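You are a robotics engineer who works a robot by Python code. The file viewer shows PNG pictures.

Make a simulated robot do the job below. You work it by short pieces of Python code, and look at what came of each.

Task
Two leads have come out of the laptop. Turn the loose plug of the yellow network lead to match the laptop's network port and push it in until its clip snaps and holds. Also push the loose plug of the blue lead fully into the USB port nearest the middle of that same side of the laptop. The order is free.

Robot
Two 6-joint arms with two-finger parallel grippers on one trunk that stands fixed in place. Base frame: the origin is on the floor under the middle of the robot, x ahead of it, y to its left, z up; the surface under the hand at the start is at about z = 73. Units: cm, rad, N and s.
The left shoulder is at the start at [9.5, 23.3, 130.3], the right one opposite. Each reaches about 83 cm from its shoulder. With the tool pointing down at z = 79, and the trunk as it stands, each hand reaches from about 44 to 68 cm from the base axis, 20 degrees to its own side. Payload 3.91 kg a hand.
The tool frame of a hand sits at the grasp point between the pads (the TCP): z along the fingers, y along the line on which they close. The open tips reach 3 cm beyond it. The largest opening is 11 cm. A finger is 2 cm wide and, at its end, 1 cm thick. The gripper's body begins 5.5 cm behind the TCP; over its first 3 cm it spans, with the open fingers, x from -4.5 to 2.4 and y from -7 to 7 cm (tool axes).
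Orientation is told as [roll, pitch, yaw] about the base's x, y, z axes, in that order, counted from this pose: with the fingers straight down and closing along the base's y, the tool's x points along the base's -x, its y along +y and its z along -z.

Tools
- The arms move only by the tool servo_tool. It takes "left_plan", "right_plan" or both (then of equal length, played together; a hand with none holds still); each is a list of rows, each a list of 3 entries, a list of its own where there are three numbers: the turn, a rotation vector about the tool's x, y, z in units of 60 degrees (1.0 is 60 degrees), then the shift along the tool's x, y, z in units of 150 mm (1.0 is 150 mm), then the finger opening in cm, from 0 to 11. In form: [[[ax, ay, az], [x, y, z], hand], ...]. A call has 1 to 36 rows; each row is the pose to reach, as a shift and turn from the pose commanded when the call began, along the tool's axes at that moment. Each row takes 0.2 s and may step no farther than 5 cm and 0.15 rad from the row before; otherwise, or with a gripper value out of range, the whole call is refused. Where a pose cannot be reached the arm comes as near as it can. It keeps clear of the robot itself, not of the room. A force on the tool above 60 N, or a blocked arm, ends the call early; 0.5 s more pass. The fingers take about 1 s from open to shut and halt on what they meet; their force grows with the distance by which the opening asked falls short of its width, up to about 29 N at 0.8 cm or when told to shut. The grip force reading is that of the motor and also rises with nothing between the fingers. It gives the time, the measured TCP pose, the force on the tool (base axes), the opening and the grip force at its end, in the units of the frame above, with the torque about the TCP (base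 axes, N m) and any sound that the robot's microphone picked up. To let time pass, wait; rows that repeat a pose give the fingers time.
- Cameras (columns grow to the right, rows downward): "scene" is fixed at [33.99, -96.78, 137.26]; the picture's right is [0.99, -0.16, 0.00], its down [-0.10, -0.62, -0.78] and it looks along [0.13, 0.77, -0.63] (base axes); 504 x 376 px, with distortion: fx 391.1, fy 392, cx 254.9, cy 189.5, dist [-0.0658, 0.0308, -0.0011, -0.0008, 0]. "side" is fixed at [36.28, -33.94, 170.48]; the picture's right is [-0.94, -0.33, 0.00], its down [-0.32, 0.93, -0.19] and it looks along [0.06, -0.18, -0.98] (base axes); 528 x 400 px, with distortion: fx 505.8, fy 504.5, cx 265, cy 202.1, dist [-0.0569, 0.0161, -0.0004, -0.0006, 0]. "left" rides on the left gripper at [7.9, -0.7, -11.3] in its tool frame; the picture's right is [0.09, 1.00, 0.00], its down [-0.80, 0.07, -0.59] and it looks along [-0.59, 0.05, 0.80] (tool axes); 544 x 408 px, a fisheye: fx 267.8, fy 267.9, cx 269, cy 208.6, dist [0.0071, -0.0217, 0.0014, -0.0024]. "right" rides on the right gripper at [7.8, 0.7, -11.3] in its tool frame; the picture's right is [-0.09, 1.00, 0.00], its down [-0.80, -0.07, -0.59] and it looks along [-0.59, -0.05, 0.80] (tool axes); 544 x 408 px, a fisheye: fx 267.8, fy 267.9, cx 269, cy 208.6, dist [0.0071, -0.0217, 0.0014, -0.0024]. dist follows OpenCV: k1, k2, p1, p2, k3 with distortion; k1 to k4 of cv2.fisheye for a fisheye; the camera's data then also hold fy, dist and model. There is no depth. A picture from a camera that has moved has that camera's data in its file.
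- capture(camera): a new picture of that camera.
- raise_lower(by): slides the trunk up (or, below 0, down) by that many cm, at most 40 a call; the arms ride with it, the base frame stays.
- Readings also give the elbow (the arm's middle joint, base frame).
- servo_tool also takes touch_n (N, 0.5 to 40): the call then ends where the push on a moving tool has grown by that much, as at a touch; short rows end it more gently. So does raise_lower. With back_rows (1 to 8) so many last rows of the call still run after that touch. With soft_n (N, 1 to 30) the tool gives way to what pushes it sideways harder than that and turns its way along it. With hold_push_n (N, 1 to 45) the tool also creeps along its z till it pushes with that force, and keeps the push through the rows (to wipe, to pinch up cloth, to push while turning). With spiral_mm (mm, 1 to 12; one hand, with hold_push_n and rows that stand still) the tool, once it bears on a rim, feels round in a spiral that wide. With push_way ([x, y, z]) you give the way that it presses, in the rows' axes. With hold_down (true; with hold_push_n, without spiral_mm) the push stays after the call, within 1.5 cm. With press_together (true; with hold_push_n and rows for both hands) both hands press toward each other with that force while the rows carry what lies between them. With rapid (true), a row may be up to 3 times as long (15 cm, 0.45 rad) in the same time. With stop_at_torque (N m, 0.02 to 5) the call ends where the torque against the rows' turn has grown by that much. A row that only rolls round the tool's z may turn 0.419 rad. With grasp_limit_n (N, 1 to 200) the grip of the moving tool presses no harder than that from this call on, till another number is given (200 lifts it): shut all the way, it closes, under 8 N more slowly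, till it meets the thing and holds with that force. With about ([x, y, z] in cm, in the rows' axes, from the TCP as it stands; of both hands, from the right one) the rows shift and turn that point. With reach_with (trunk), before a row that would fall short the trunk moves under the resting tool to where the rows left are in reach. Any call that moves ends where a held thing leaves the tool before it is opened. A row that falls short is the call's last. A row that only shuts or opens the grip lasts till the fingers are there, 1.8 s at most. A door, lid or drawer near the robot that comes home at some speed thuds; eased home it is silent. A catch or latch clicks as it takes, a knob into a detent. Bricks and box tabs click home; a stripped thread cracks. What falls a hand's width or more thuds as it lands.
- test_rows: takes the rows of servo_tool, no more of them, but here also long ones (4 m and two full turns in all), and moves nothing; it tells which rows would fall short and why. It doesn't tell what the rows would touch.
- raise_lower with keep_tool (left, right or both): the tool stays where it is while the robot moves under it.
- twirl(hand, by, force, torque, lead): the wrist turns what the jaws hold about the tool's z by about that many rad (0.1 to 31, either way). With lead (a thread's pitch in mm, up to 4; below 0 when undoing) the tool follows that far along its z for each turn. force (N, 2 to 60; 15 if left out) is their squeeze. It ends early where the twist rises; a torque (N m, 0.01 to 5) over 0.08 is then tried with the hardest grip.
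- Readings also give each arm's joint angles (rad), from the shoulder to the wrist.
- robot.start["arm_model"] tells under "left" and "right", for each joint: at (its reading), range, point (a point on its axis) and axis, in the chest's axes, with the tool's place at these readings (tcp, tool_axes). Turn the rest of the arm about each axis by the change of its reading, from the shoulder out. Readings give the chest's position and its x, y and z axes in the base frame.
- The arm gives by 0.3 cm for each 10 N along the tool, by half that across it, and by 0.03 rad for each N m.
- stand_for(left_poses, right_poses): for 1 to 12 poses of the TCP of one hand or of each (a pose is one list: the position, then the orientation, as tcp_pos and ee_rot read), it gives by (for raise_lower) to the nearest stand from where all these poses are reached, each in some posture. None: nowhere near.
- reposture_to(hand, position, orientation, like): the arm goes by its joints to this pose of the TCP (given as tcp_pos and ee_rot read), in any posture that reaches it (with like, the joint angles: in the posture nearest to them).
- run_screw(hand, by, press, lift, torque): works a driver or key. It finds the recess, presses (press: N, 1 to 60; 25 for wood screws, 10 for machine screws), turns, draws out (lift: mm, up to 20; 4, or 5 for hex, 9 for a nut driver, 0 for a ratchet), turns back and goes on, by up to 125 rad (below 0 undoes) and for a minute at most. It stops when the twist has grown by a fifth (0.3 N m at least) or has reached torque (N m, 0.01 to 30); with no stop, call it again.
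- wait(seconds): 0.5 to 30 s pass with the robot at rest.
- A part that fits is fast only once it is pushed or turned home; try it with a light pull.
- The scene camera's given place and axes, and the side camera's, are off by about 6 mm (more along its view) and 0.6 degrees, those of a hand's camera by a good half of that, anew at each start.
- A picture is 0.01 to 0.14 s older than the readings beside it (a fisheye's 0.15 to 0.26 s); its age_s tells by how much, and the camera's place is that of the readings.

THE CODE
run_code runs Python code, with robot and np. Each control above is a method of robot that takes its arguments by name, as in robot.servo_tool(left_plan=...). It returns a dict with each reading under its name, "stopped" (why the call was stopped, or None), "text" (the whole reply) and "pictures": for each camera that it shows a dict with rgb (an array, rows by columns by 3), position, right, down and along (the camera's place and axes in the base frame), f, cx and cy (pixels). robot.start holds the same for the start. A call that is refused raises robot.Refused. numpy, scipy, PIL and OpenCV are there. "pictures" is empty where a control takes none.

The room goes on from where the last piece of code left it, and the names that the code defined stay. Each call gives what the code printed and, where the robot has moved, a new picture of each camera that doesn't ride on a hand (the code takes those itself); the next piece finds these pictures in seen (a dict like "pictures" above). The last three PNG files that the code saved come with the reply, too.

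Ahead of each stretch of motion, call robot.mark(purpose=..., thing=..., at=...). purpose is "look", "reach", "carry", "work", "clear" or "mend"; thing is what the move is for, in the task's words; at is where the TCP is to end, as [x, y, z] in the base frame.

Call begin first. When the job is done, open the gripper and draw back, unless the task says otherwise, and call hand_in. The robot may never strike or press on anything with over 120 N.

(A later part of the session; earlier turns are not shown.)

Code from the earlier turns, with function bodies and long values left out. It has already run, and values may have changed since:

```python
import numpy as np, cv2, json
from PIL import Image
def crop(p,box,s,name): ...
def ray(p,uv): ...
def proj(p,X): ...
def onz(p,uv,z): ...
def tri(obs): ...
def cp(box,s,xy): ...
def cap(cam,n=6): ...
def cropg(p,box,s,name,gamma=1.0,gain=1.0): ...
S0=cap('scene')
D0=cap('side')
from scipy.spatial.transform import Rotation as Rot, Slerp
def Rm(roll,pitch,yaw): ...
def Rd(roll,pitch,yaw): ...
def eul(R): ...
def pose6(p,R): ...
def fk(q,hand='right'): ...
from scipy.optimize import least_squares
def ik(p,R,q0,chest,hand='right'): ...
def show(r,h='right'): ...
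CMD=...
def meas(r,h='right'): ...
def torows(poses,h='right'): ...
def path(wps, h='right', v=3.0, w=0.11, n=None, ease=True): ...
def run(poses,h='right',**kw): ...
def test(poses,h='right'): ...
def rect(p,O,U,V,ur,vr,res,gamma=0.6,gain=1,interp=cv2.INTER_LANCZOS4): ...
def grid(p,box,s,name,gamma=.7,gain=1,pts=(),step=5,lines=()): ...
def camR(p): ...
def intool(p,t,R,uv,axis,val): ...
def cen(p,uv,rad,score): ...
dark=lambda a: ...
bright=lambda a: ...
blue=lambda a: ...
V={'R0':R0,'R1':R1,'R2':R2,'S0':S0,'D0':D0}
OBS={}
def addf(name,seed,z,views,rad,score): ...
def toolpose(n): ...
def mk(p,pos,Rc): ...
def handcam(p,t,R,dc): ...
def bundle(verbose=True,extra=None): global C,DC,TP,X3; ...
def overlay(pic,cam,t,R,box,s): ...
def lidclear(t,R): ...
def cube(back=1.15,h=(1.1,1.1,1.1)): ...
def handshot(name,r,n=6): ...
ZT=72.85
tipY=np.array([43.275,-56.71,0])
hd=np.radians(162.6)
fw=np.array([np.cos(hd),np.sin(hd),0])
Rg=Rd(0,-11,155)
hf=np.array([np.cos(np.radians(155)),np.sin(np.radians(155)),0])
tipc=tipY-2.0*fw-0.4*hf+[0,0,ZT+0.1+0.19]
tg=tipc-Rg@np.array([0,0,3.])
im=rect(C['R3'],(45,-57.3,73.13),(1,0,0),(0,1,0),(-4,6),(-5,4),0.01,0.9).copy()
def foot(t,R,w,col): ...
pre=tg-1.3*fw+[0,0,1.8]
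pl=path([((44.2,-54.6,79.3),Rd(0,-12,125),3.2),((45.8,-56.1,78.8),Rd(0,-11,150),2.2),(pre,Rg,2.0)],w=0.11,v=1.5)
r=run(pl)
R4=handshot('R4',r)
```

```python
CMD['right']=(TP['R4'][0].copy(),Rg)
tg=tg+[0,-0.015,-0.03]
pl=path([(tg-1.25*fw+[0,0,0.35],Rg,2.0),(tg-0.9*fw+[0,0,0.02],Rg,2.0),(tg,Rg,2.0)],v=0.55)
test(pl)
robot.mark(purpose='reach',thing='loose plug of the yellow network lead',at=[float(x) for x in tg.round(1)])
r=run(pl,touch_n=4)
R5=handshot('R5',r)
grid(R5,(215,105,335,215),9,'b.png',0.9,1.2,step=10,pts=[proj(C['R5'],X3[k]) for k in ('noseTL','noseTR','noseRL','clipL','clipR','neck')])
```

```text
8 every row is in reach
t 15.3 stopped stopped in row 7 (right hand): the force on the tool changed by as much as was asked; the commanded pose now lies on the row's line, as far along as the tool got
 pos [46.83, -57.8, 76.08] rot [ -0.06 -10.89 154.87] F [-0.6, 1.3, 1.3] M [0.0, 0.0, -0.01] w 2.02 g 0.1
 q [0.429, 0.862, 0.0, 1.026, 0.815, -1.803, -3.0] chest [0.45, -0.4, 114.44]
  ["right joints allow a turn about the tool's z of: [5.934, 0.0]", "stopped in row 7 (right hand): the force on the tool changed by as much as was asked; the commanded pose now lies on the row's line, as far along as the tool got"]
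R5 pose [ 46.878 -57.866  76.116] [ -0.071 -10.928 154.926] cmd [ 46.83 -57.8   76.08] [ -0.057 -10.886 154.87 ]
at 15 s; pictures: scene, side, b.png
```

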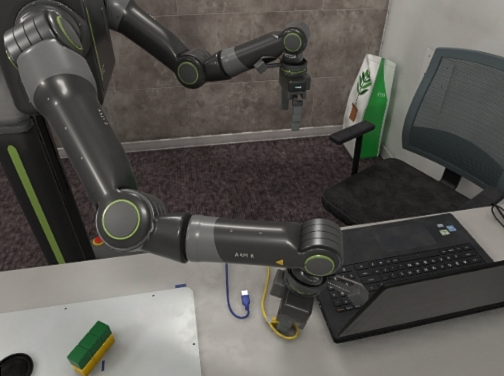

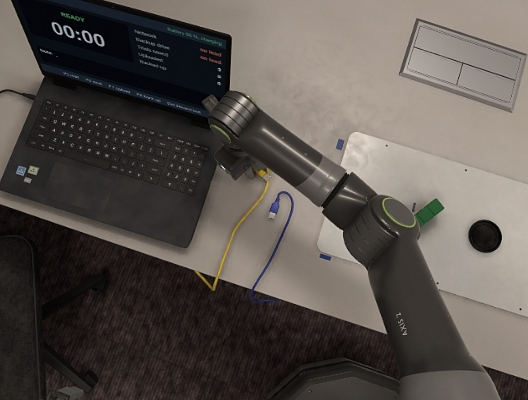

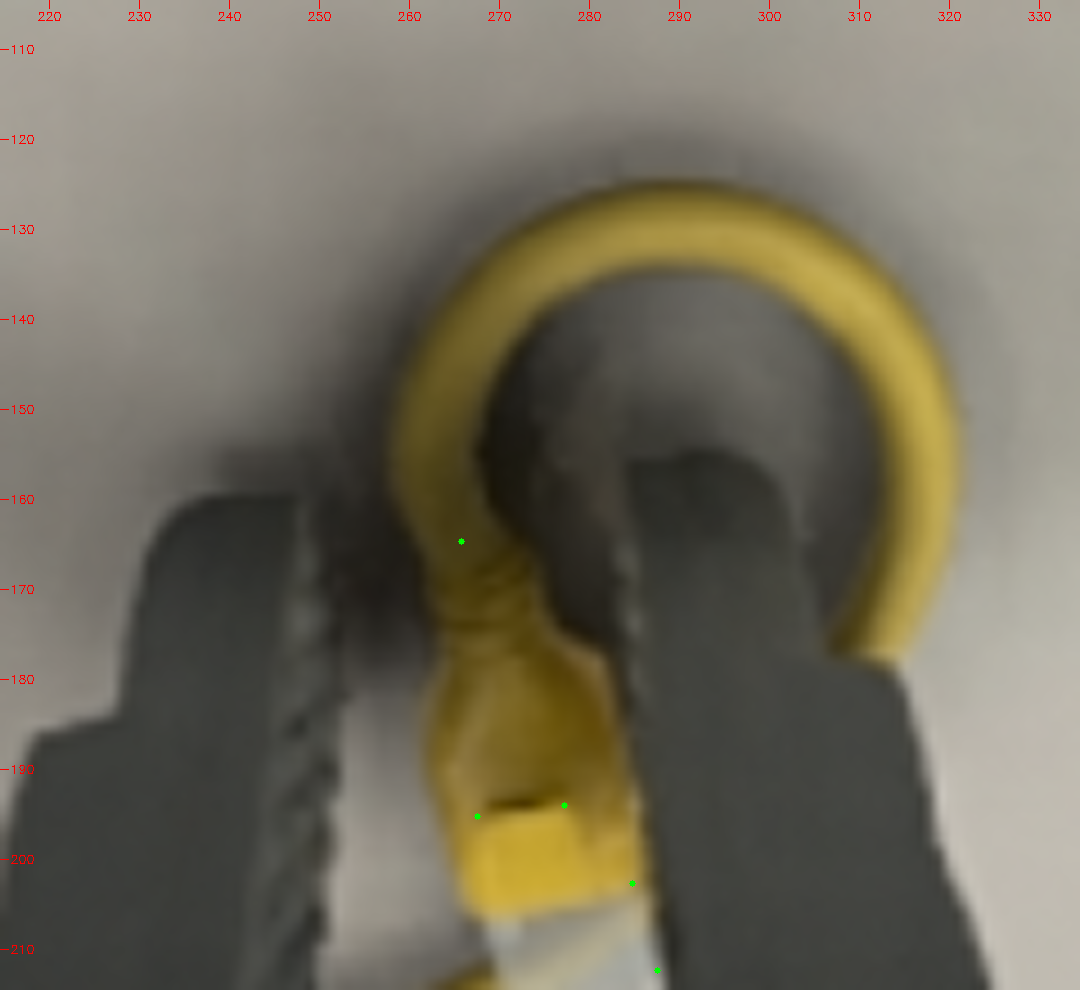

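```python
w=robot.wait(seconds=0.6);show(w)
R5=handshot('R5',w)
S5=cap('scene',4);D5=cap('side',4)
a=grid(S5,(255,295,315,350),10,None,0.8,step=10);b_=grid(S0,(255,295,315,350),10,None,0.8,step=10)
Image.fromarray(np.hstack([a,b_])).save('a.png')
a=grid(D5,(235,145,295,200),10,None,0.8,step=10);b_=grid(D0,(235,145,295,200),10,None,0.8,step=10)
Image.fromarray(np.hstack([a,b_])).save('b.png')
grid(R5,(235,150,325,245),10,'c.png',0.8,1.2,step=10,pts=[proj(C['R5'],X3[k]) for k in ('noseTL','noseTR','noseRL','clipL','clipR','neck')])
for k in ('minus','plus','eq','nine','star'):
    u=proj(C['R5'],X3[k]);print(k,cen(R5,u,6,bright)-u)
```

```text
t 15.9 stopped None
 pos [46.81, -57.82, 76.08] rot [ -0.06 -10.83 154.99] F [1.2, 0.4, 0.8] M [0.05, -0.01, 0.03] w 2.01 g 0.1
 q [0.426, 0.864, 0.0, 1.03, 0.82, -1.801, -3.0] chest [0.48, -0.42, 114.44]
R5 pose [ 46.859 -57.88   76.119] [ -0.105 -10.854 155.03 ] cmd [ 46.83 -57.8   76.08] [ -0.057 -10.886 154.87 ]
minus [1.425 0.862]
plus [1.411 0.498]
eq [1.429 0.317]
nine [1.523 0.537]
star [1.504 0.783]
at 16 s; pictures: scene, side, a.png, b.png, c.png
```

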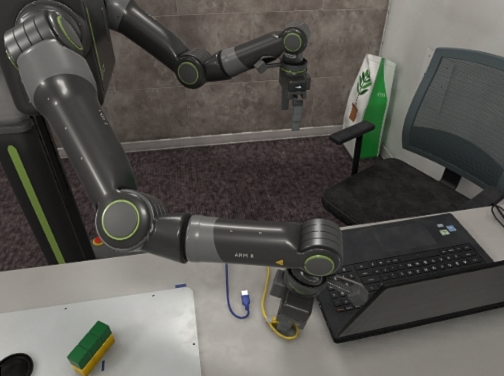

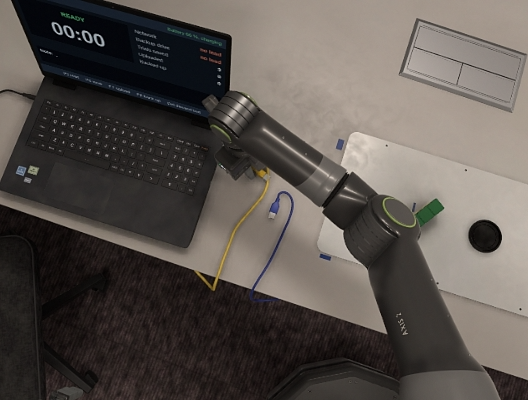

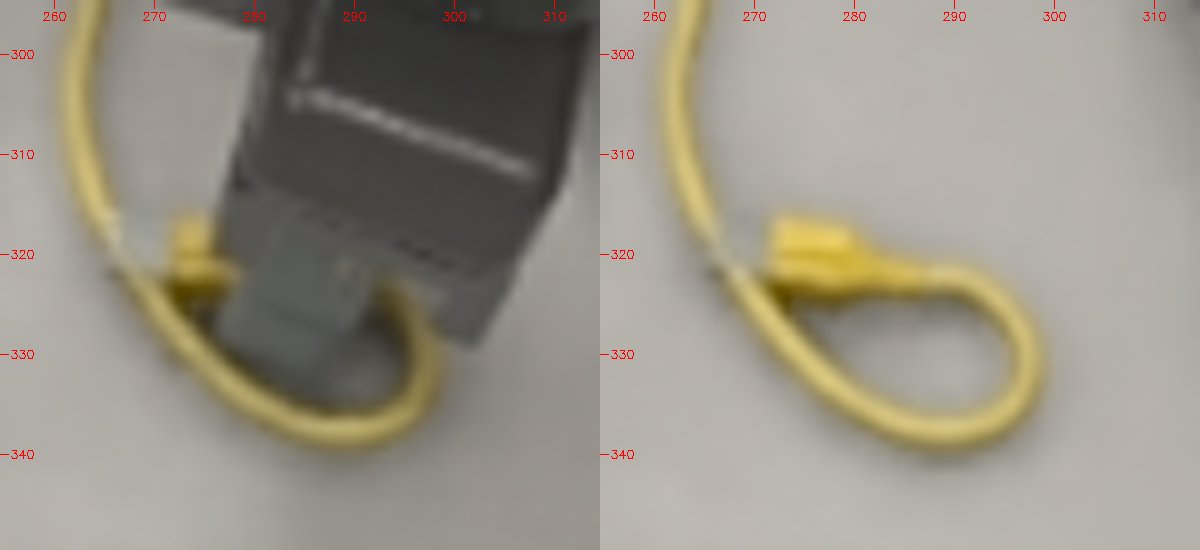

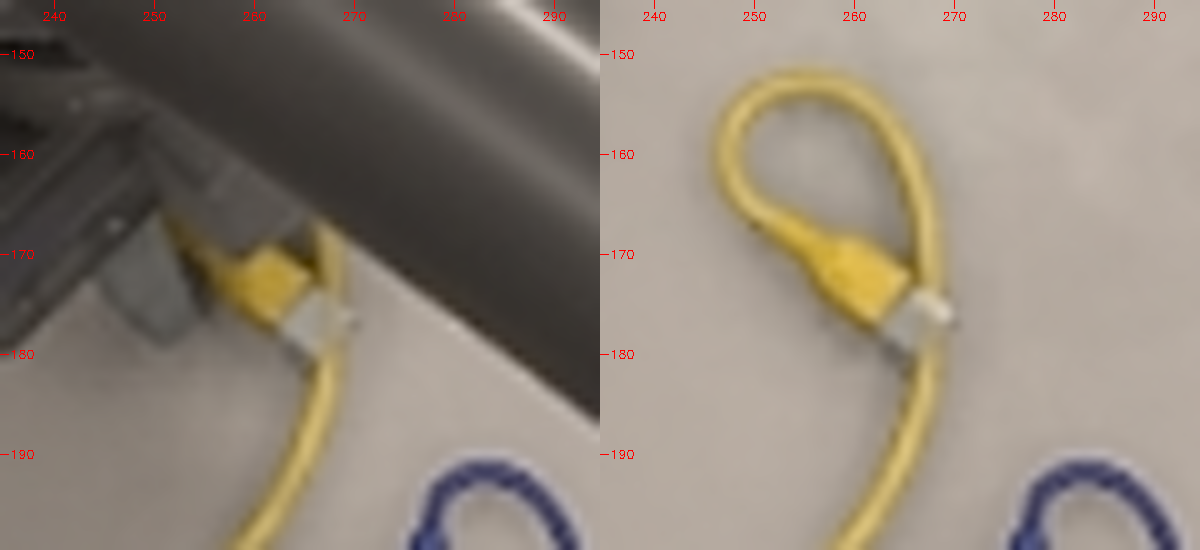

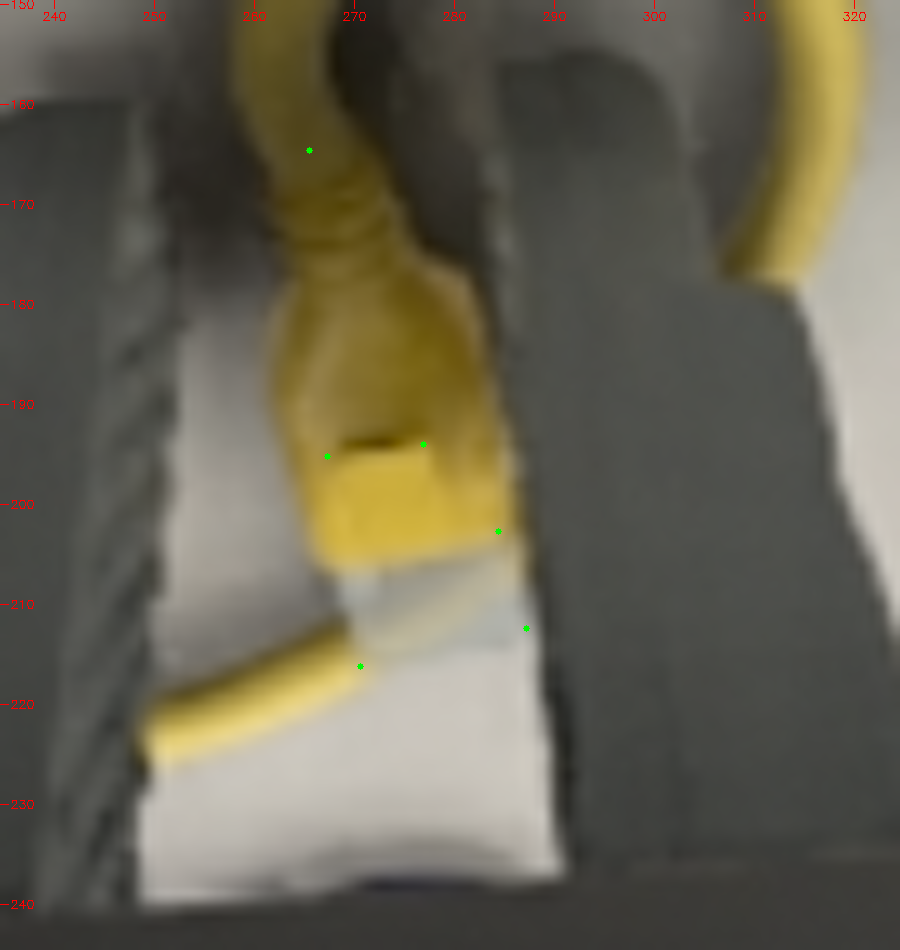

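```python
Rg=Rd(0,-11,153.3);hf=np.array([np.cos(np.radians(153.3)),np.sin(np.radians(153.3)),0])
tipY=np.array([43.267,-56.725,0])
tipc=tipY-2.0*fw-0.4*hf+[0,0,73.18]
tg=tipc-Rg@np.array([0,0,3.]);print(tg,lidclear(tg,Rg))
CMD['right']=(np.array([46.84,-57.82,76.1]),Rd(0,-10.9,155))
pl=path([(tg,Rg,2.0)],n=4)
r=run(pl,touch_n=7)
R6=handshot('R6',r)
grid(R6,(215,105,335,215),9,'b.png',0.8,1.2,step=10,pts=[proj(C['R6'],X3[k]) for k in ('noseTL','noseTR','noseRL','clipL','clipR','neck')])
S5=cap('scene',4);D5=cap('side',4)
a=grid(S5,(255,295,315,350),10,None,0.8,step=10);b_=grid(D5,(235,145,295,200),10,None,0.8,step=10)
Image.fromarray(np.hstack([a,b_])).save('a.png')
```

```text
[ 46.044 -57.76   76.125] [1.07 7.01]
t 17.2 stopped stopped in row 4 (right hand): the force on the tool changed by as much as was asked; the commanded pose now lies on the row's line, as far along as the tool got
 pos [46.58, -58.06, 76.14] rot [ -0.11 -10.89 153.72] F [-1.1, 0.0, 1.8] M [-0.01, 0.03, -0.03] w 2.0 g 0.1
 q [0.415, 0.873, 0.0, 1.038, 0.834, -1.798, -2.976] chest [0.44, -0.42, 114.44]
  ["right joints allow a turn about the tool's z of: [5.934, 0.0]", "stopped in row 4 (right hand): the force on the tool changed by as much as was asked; the commanded pose now lies on the row's line, as far along as the tool got"]
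R6 pose [ 46.664 -58.083  76.199] [ -0.129 -10.857 153.728] cmd [ 46.58 -58.06  76.14] [ -0.115 -10.886 153.725]
at 17 s; pictures: scene, side, b.png, a.png
```

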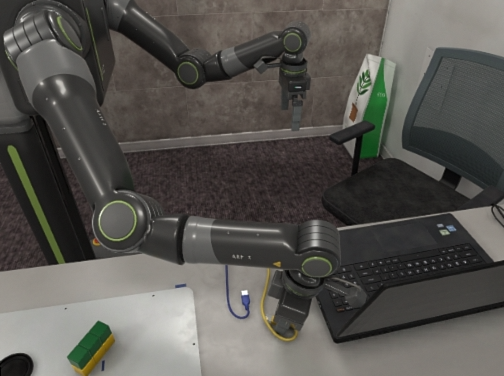

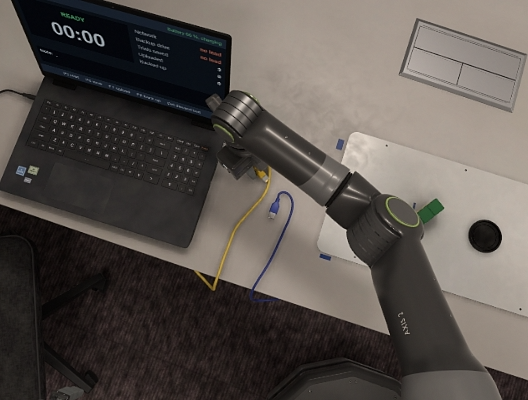

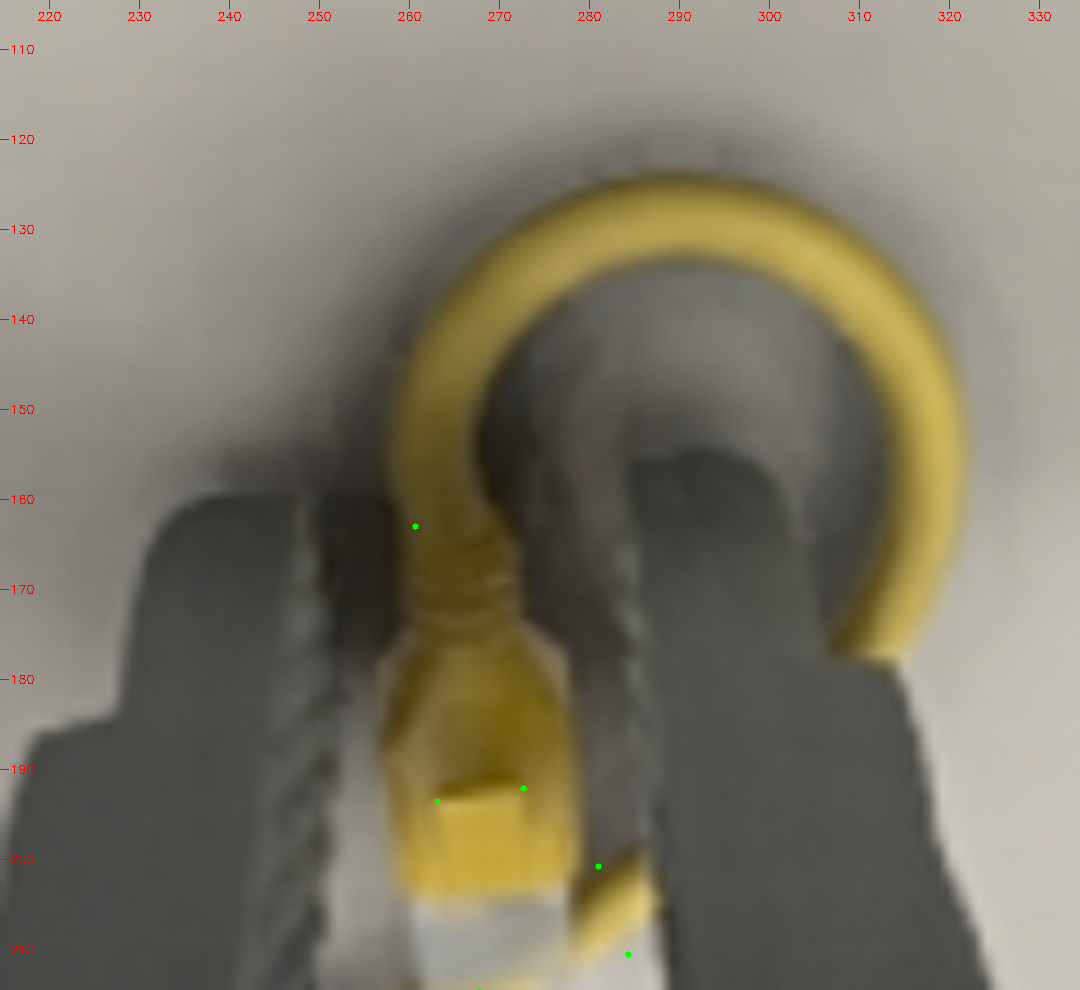

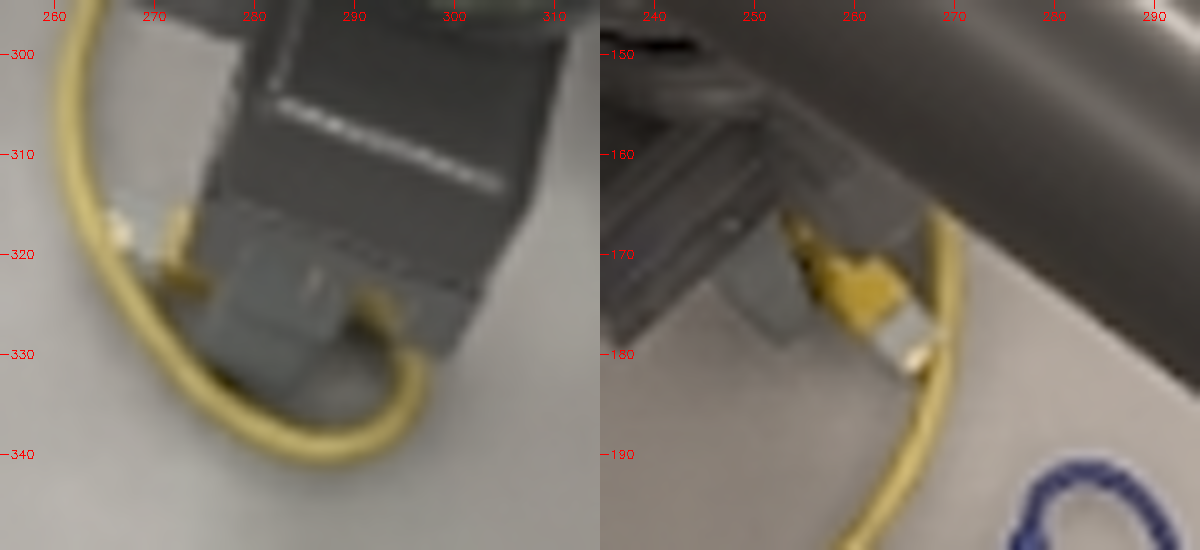

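```python
def refit(name,obs,verbose=True):
    t0,R0_=toolpose(name)
    def f(x):
        c=handcam(V[name],t0+x[:3],Rot.from_rotvec(x[3:]).as_matrix()@R0_,DC)
        return np.r_[x[:3]/.05,x[3:]/.0015,((proj(c,[X3[k] for k in obs]).reshape(-1,2)-np.array(list(obs.values())))/.3).ravel()]
    s=least_squares(f,np.zeros(6),loss='soft_l1');x=s.x
    TP[name]=(t0+x[:3],Rot.from_rotvec(x[3:]).as_matrix()@R0_);C[name]=handcam(V[name],*TP[name],DC)
    if verbose: print(name,'refit',TP[name][0],np.degrees(eul(TP[name][1])),'shift',x[:3],'res',np.abs(s.fun[6:]*.3).max())
def keyobs(name,ks=('minus','plus','eq','nine','star','ent'),rad=6): return {k:cen(V[name],proj(C[name],X3[k]),rad,bright) for k in ks}
refit('R5',keyobs('R5'));refit('R6',keyobs('R6'))
t,R=TP['R6']
for n,uv,z in [('clipR',(263.2,193.3),74.45),('clipL',(272.6,191.8),74.45),('bootR',(259.8,205),74.05),('bootL',(278,203.5),74.05)]:
    X=onz(C['R6'],uv,z);print(n,X,R.T@(X-t))
ims=[]
for pic,cam in ((S5,C['S0']),(D5,C['D0']),(R6,C['R6'])):
    q=dict(cam);q['f32']=pic['f32']
    im=rect(q,(45,-57.3,73.13),(1,0,0),(0,1,0),(-4,6),(-5,4),0.01,0.9).copy()
    foot(t,R,2.1,(255,0,0));foot(t+0.6*hf,R,1.5,(0,0,255));ims.append(im[100:,100:900])
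Image.fromarray(np.hstack(ims[:2])).save('a.png');Image.fromarray(ims[2]).save('b.png')
```

```text
R5 refit [ 46.93  -57.876  76.16 ] [ -0.125 -10.839 155.028] shift [0.071 0.004 0.042] res 0.13291388414393168
R6 refit [ 46.57  -58.054  76.199] [ -0.126 -10.855 153.747] shift [-0.095  0.03   0.   ] res 0.17646473326270495
clipR [ 45.649 -57.223  74.45 ] [-0.843 -0.333  1.944]
clipL [ 45.455 -57.76   74.45 ] [-0.78   0.233  1.93 ]
bootR [ 44.551 -56.278  74.05 ] [-2.145 -0.694  2.601]
bootL [ 44.043 -57.338  74.05 ] [-2.132  0.482  2.596]
at 17 s; pictures: a.png, b.png
```

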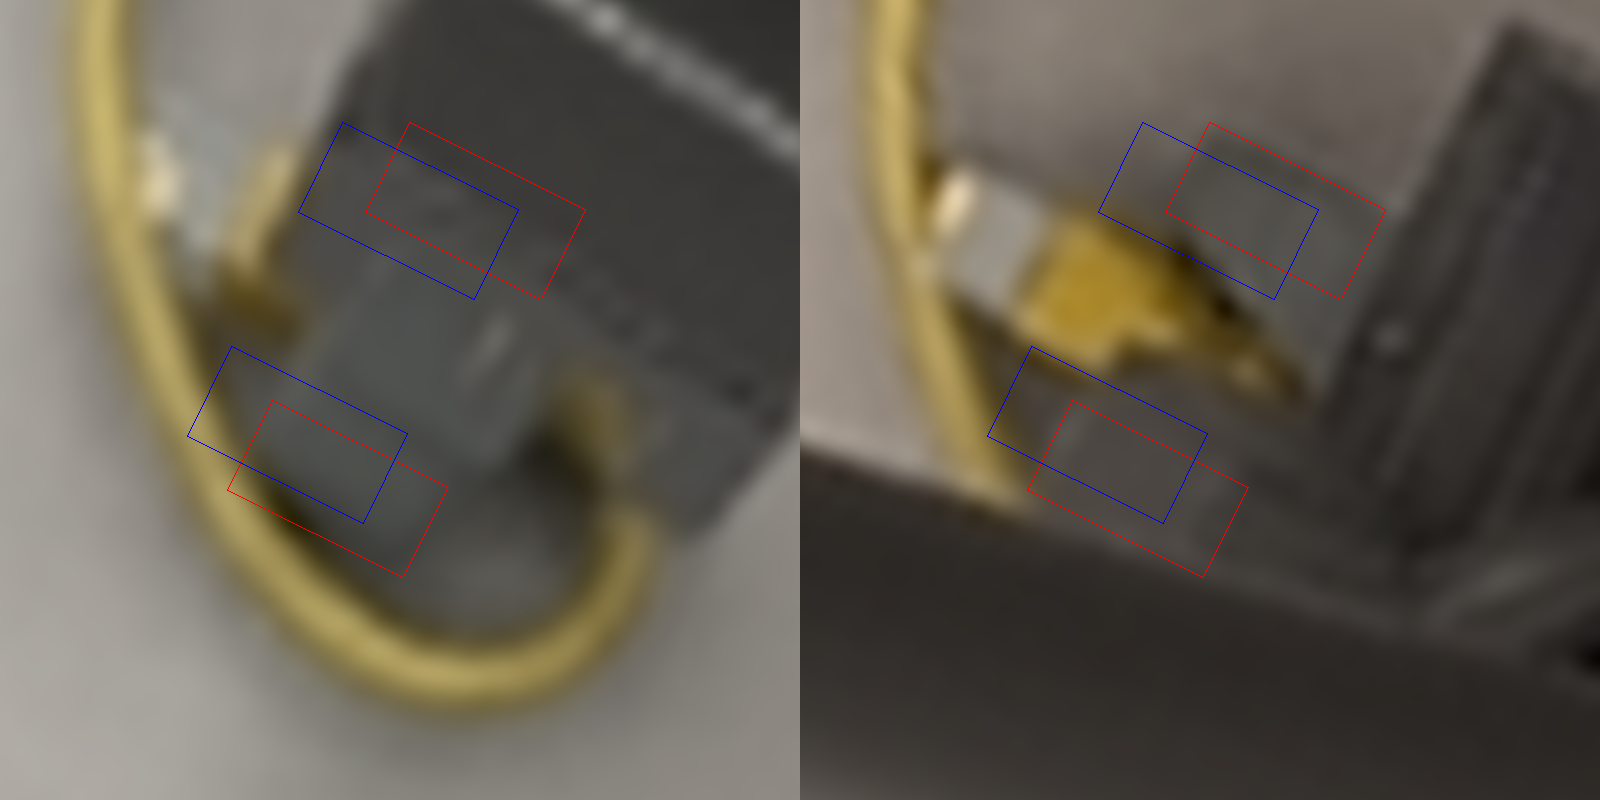

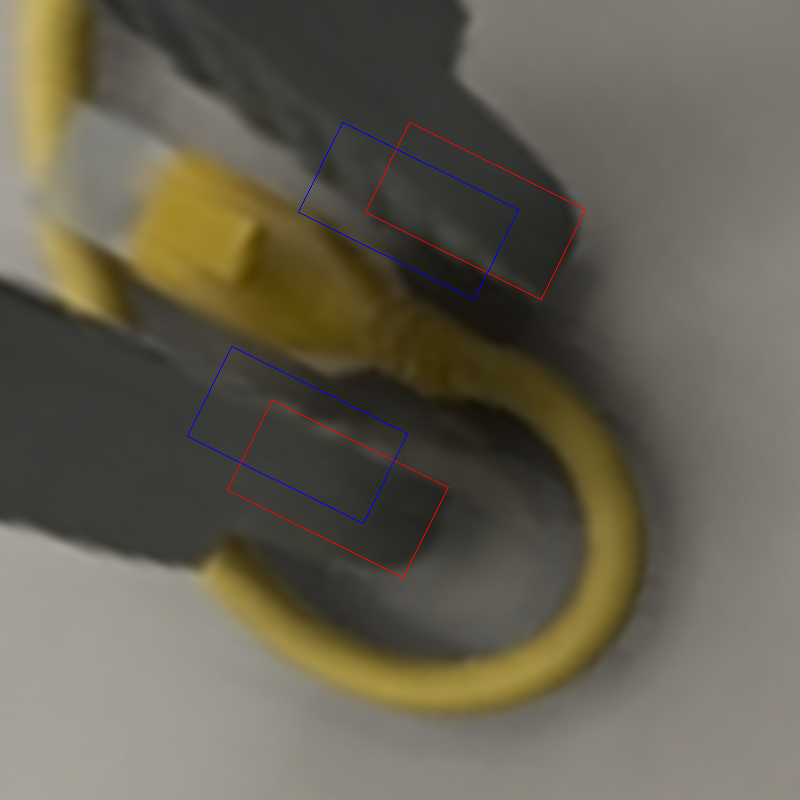

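```python
t,R=TP['R6'];CMD['right']=(t.copy(),R.copy())
hf=-R[:,0].copy();hf[2]=0;hf/=np.linalg.norm(hf)
tg=t+0.72*hf-0.10*R[:,1]+[0,0,-0.02]
pl=[(t+(tg-t)*k,R,1.6) for k in (0,0.05,0.2,0.4,0.6,0.8,0.95,1)]
r=run(pl,touch_n=12)
R7=handshot('R7',r);refit('R7',keyobs('R7'));print('target',tg)
grid(R7,(215,105,335,215),9,'b.png',0.8,1.2,step=10)
S5=cap('scene',4);D5=cap('side',4)
a=grid(S5,(255,295,315,350),10,None,0.8,step=10);b_=grid(D5,(235,145,295,200),10,None,0.8,step=10)
Image.fromarray(np.hstack([a,b_])).save('a.png')
```

```text
t 19.4 stopped None
 pos [46.11, -57.58, 76.11] rot [ -0.06 -10.6  153.67] F [1.5, -1.8, 1.2] M [-0.02, -0.01, 0.0] w 1.62 g 0.1
 q [0.389, 0.876, 0.0, 1.086, 0.848, -1.801, -2.951] chest [0.49, -0.44, 114.45]
  ["right joints allow a turn about the tool's z of: [5.934, 0.0]"]
R7 pose [ 46.179 -57.59   76.11 ] [ -0.036 -10.606 153.715] cmd [ 45.968 -57.646  76.18 ] [ -0.126 -10.855 153.747]
R7 refit [ 46.216 -57.64   76.146] [ -0.054 -10.587 153.72 ] shift [ 0.037 -0.05   0.036] res 0.21176504876237345
target [ 45.968 -57.646  76.18 ]
at 19 s; pictures: scene, side, b.png, a.png
```

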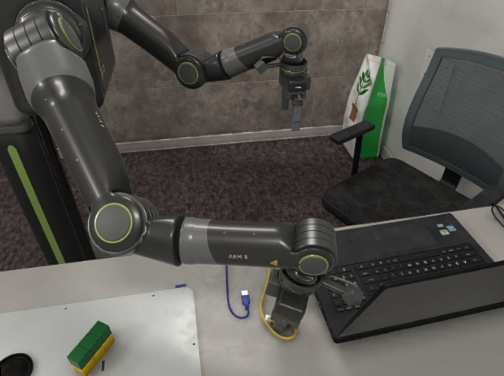

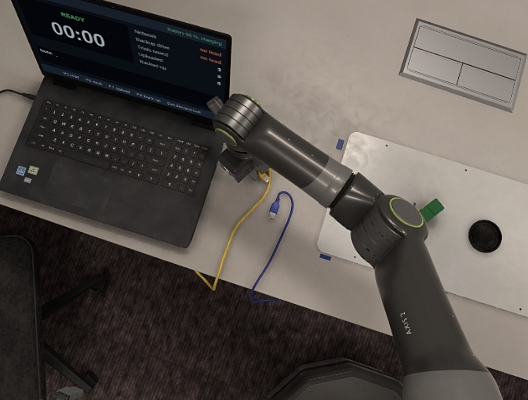

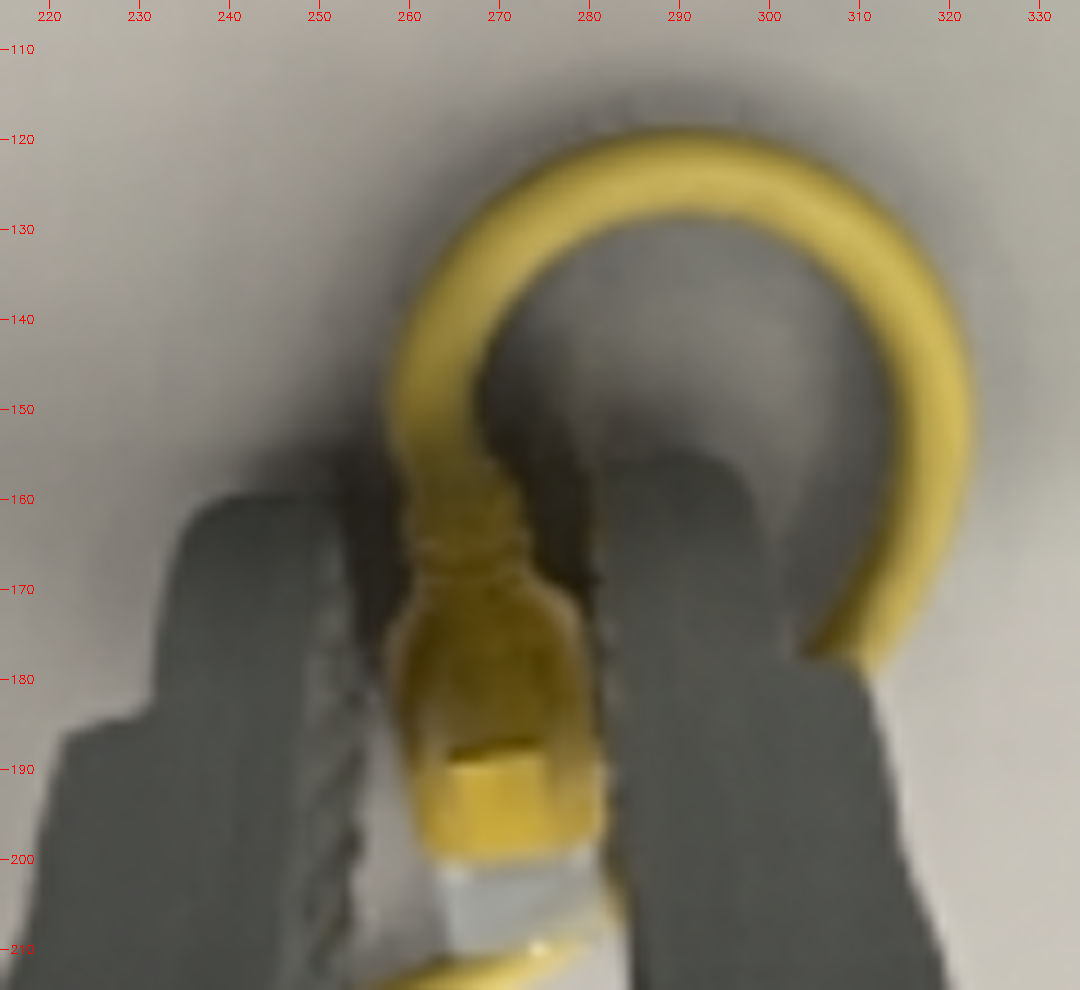

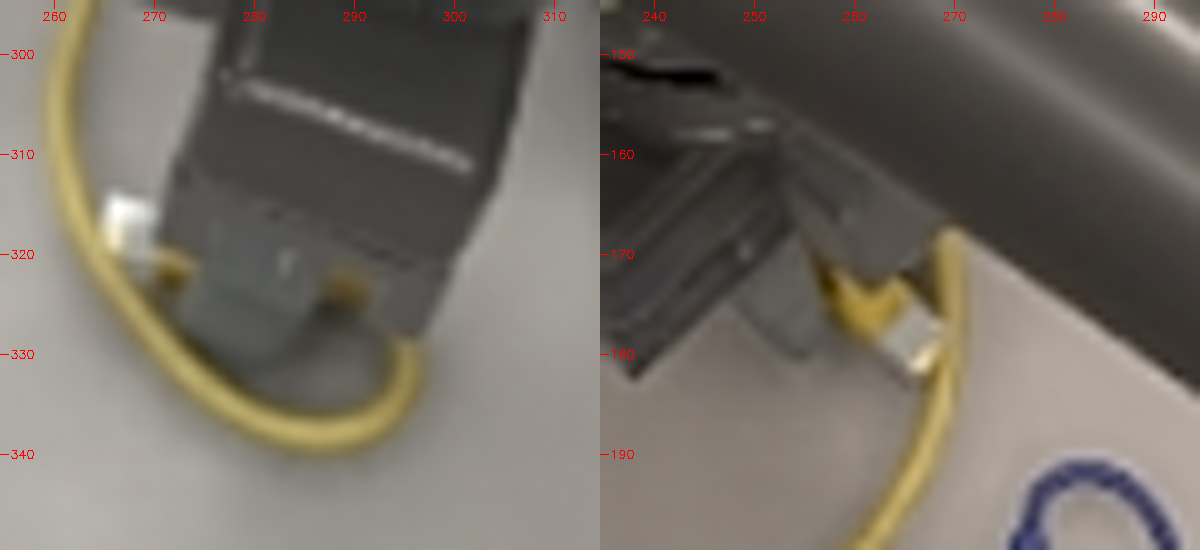

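```python
t,R=TP['R7']
for n,uv,z in [('clipR',(264.5,189.3),74.45),('clipL',(274.8,188),74.45),('bootR',(262.3,200.5),74.05),('bootL',(281,198.7),74.05)]:
    X=onz(C['R7'],uv,z);print(n,X,R.T@(X-t))
p0,Rc=CMD['right']
pl=[(p0+0.33*hf*k+0.03*k*Rc[:,1],Rc,1.6) for k in (0.3,0.7,1)]
pl+=[(pl[-1][0],Rc,0)]*4
r=run(pl)
R8=handshot('R8',r);refit('R8',keyobs('R8'))
grid(R8,(215,105,335,225),9,'b.png',0.8,1.2,step=10)
S5=cap('scene',4);D5=cap('side',4)
a=grid(S5,(255,295,315,350),10,None,0.8,step=10);b_=grid(D5,(235,145,295,200),10,None,0.8,step=10)
Image.fromarray(np.hstack([a,b_])).save('a.png')
```

```text
clipR [ 45.583 -57.081  74.45 ] [-0.49  -0.219  1.817]
clipL [ 45.35  -57.642  74.45 ] [-0.451  0.387  1.809]
bootR [ 44.524 -56.262  74.05 ] [-1.706 -0.484  2.451]
bootL [ 44.031 -57.337  74.05 ] [-1.673  0.698  2.444]
t 21.2 stopped None
 pos [45.71, -57.38, 76.14] rot [  0.06 -11.   153.72] F [2.6, -0.4, 3.8] M [0.0, -0.07, 0.01] w 1.21 g 29.2
 q [0.38, 0.878, 0.0, 1.096, 0.853, -1.808, -2.946] chest [0.47, -0.41, 114.44]
  ["right joints allow a turn about the tool's z of: [5.934, 0.0]"]
R8 pose [ 45.755 -57.449  76.125] [  0.037 -11.014 153.752] cmd [ 45.659 -57.527  76.18 ] [ -0.126 -10.855 153.747]
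R8 refit [ 45.841 -57.473  76.166] [  0.016 -10.995 153.746] shift [ 0.086 -0.025  0.041] res 0.21055253354353456
at 21 s; pictures: scene, side, b.png, a.png
```

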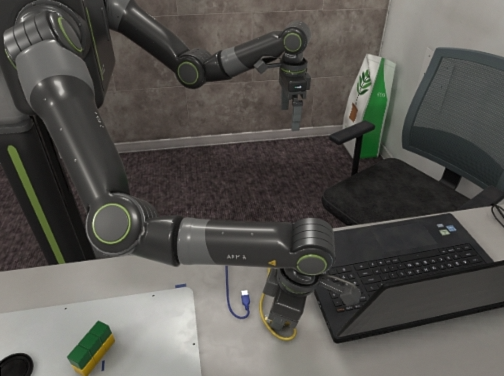

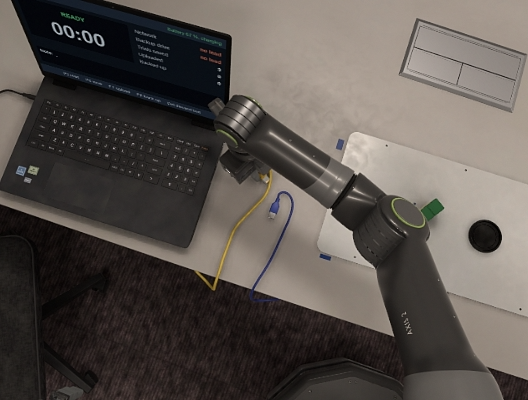

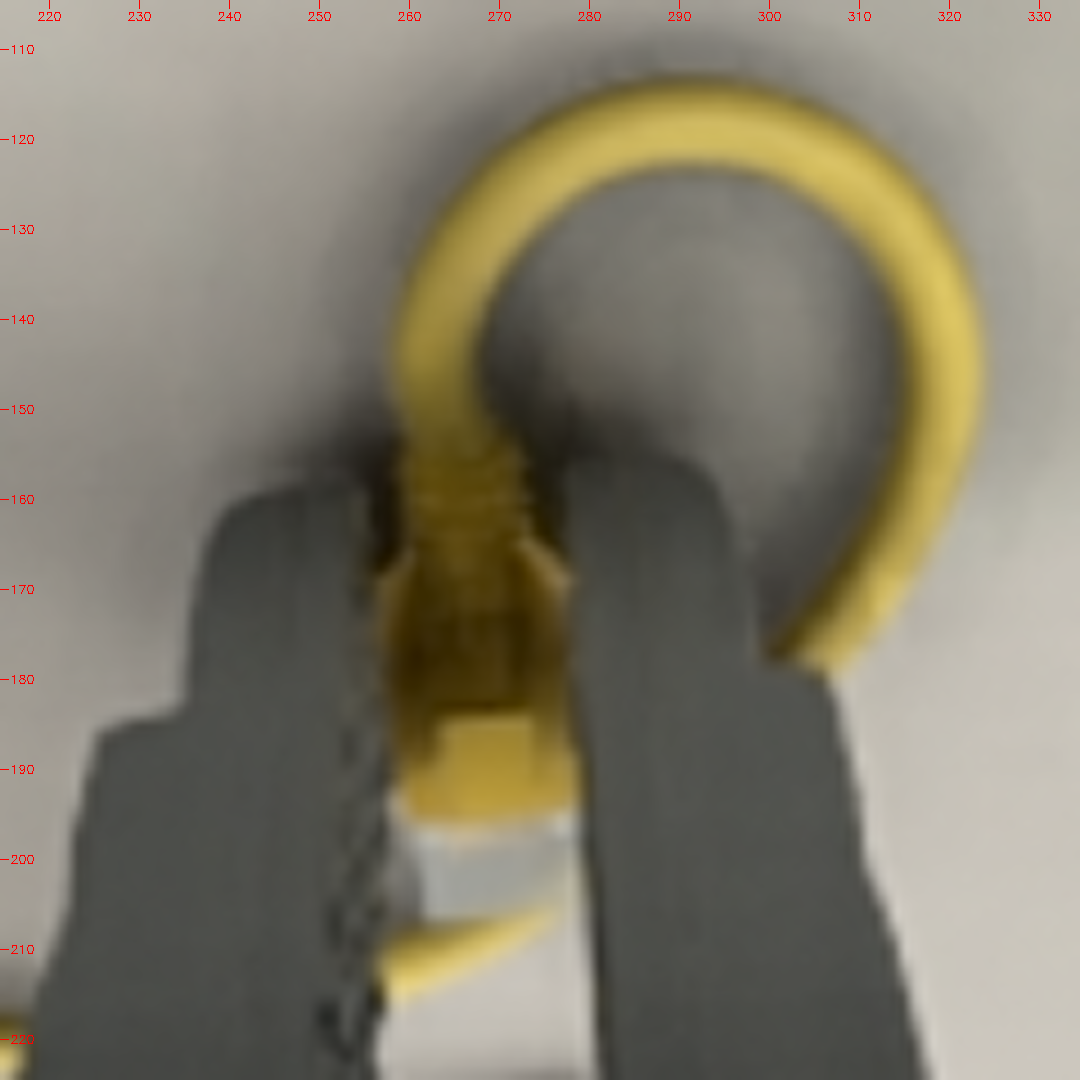

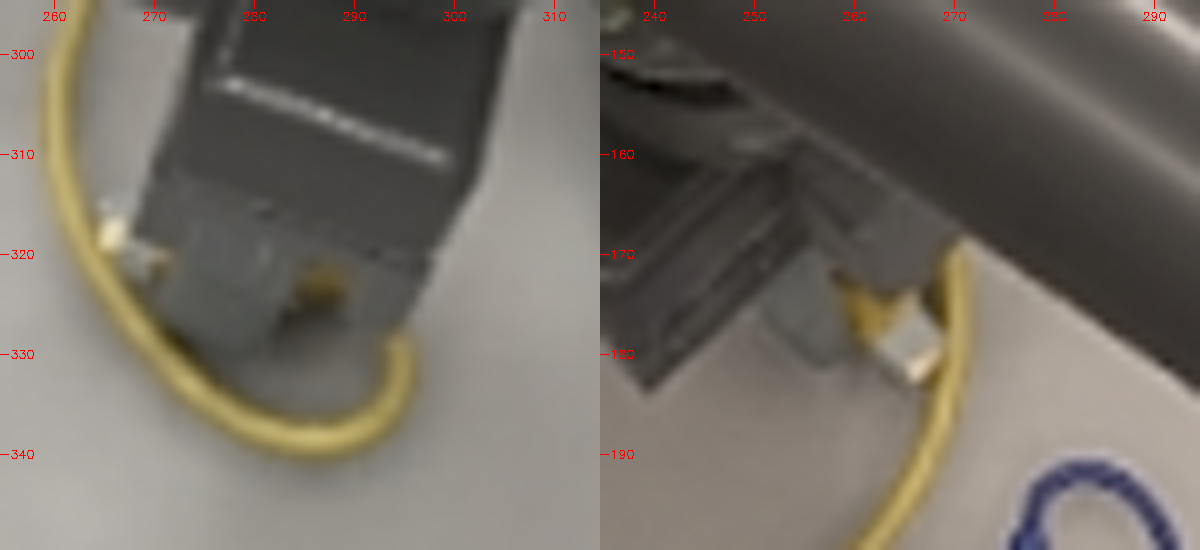

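```python
t,R=TP['R8']
grid(R8,(250,175,290,220),20,'a.png',1.0,1.2,step=5)
for n,uv,z in [('clipR',(263.4,184.3),74.45),('clipL',(273.6,183.4),74.45),('bootR',(259.7,196.3),74.05),('bootL',(278,195),74.05),('noseR',(261.7,207.3),73.88),('noseL',(278.5,205.7),73.88)]:
    X=onz(C['R8'],uv,z);print(n,X,R.T@(X-t))
print('D',onz(C['D0'],(269,179.3),73.88),onz(C['D0'],(266,182.7),73.88))
# laptop side line from the top edge in R2, R3, R4
def edgepts(name,P0,P1,n=40,half=4,sign=1):
    im=V[name]['f32'].mean(2);out=[]
    for k in np.linspace(0,1,n):
        X=np.array(P0)*(1-k)+np.array(P1)*k;u=proj(C[name],X);d=proj(C[name],X+0.01*(np.array(P1)-np.array(P0)))-u;d/=np.linalg.norm(d);nn=np.array([-d[1],d[0]])
        s=np.arange(-half,half+.01,.25);uv=(u+s[:,None]*nn).astype(np.float32)
        pr=cv2.remap(im,uv[None,:,0],uv[None,:,1],cv2.INTER_CUBIC)[0];g=np.abs(np.gradient(pr));i=g.argmax();w_=np.clip(g-0.5*g[i],0,None)*(np.abs(s-s[i])<1.6)
        out.append(u+nn*(w_*s).sum()/w_.sum())
    return np.array(out)
E={'R2':edgepts('R2',(54.05,-62,75.1),(53.6,-51,75.1),half=3),'R3':edgepts('R3',(53.85,-58.5,75.1),(53.55,-49,75.1),half=2.5),'R4':edgepts('R4',(54.05,-61,75.1),(53.3,-42,75.1),half=5)}
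def f(x):
    res=[]
    for n,e in E.items():
        d=ray(C[n],e);o=C[n]['position'];a=np.array([x[0],-56,x[1]]);u=np.array([-np.sin(x[2]),np.cos(x[2]),x[3]]);nn=np.cross(a-o,u);nn/=np.linalg.norm(nn);res.append(d@nn*268)
    return np.concatenate(res)
s=least_squares(f,[53.8,75.1,0.04,0],loss='soft_l1',f_scale=.3);print(s.x,np.degrees(s.x[2:]),s.fun.reshape(3,-1).std(1))
```

```text
clipR [ 45.545 -57.054  74.45 ] [-0.116 -0.246  1.771]
clipL [ 45.29  -57.585  74.45 ] [-0.109  0.343  1.77 ]
bootR [ 44.506 -56.136  74.05 ] [-1.352 -0.61   2.419]
bootL [ 43.993 -57.153  74.05 ] [-1.363  0.53   2.421]
noseR [ 43.436 -55.606  73.88 ] [-2.493 -0.611  2.813]
noseL [ 42.973 -56.616  73.88 ] [-2.462  0.499  2.808]
D [ 43.026 -56.541  73.88 ] [ 43.352 -55.698  73.88 ]
[53.812 75.113  0.041  0.001] [2.37  0.069] [0.674 0.153 0.072]
at 21 s; pictures: a.png
```

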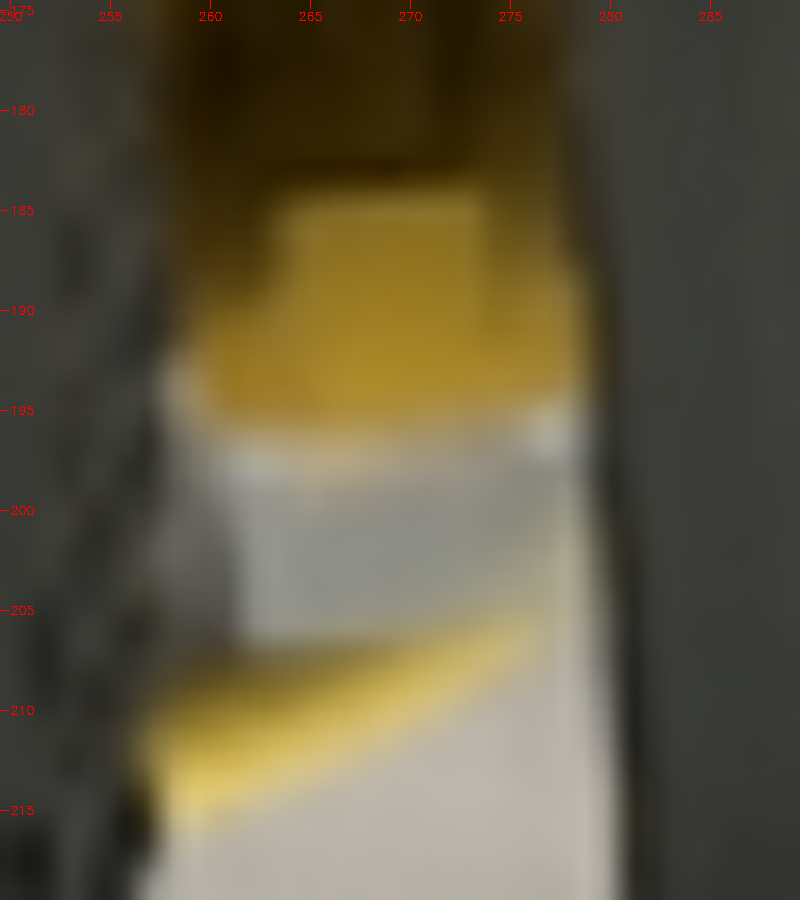

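```python
LY=np.radians(2.37);NIN=np.array([np.cos(LY),np.sin(LY),0]);LAT=np.array([-np.sin(LY),np.cos(LY),0])
PRJ=np.array([53.98,-60.13,74.28]);NOSE=np.array([-2.38,-0.03,3.21])
Ri=Rd(0,-11,2.37);tpre=PRJ-1.2*NIN-Ri@NOSE;print(tpre)
CMD['right']=(np.array([45.72,-57.5,76.14]),Rd(-0.1,-10.9,153.75))
pl=path([((45.55,-56.9,77.6),Rd(0,-11,151),0),((45.2,-55.1,78.5),Rd(0,-11,124),0),((45.9,-55.6,78.4),Rd(0,-11,85),0),((47.9,-58.3,77.9),Rd(0,-11,42),0),(tpre,Ri,0)],v=0.9,w=0.105)
print(np.array([lidclear(p,R) for p,R,g in pl]).T);test(pl)
robot.mark(purpose='carry',thing='plug of the yellow network lead',at=[float(x) for x in tpre.round(1)])
r=run(pl)
R9=handshot('R9',r)
cropg(R9,(0,0,544,408),2,'a.png',0.8)
grid(R9,(235,165,305,240),14,'b.png',0.6,1.3,step=5,pts=[proj(C['R9'],PRJ)])
```

```text
[ 49.834 -60.272  76.977]
[[ 1.44  1.54  1.7   1.91  1.82  1.59  1.96  2.36  2.53  3.03  3.89  4.91
   6.    7.09  8.06  8.92  9.65 10.3  10.9  11.44 11.95 12.42 12.85 13.26
  13.62 13.92 14.15 14.33 14.43 14.48 14.5  14.51 14.51]
 [ 7.37  7.48  7.66  7.91  8.44  9.35 10.32 10.78 10.38  9.76  9.11  8.45
   7.81  7.19  6.63  6.13  5.67  5.21  4.83  4.58  4.5   4.12  3.8   3.39
   2.81  2.4   2.2   2.25  2.43  2.61  2.74  2.82  2.85]]
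33 every row is in reach
t 28.1 stopped None
 pos [49.89, -60.16, 76.8] rot [  0.11 -10.71   2.35] F [0.4, -0.4, -1.1] M [0.02, 0.02, 0.0] w 1.21 g 28.5
 q [0.293, 0.948, 0.0, 1.175, 0.958, -1.435, -0.291] chest [0.46, -0.46, 114.44]
  ["right joints allow a turn about the tool's z of: [3.316, -2.618]"]
R9 pose [ 49.884 -60.129  76.844] [  0.182 -10.668   2.387] cmd [ 49.834 -60.272  76.977] [  0.   -11.     2.37]
at 28 s; pictures: scene, side, a.png, b.png
```

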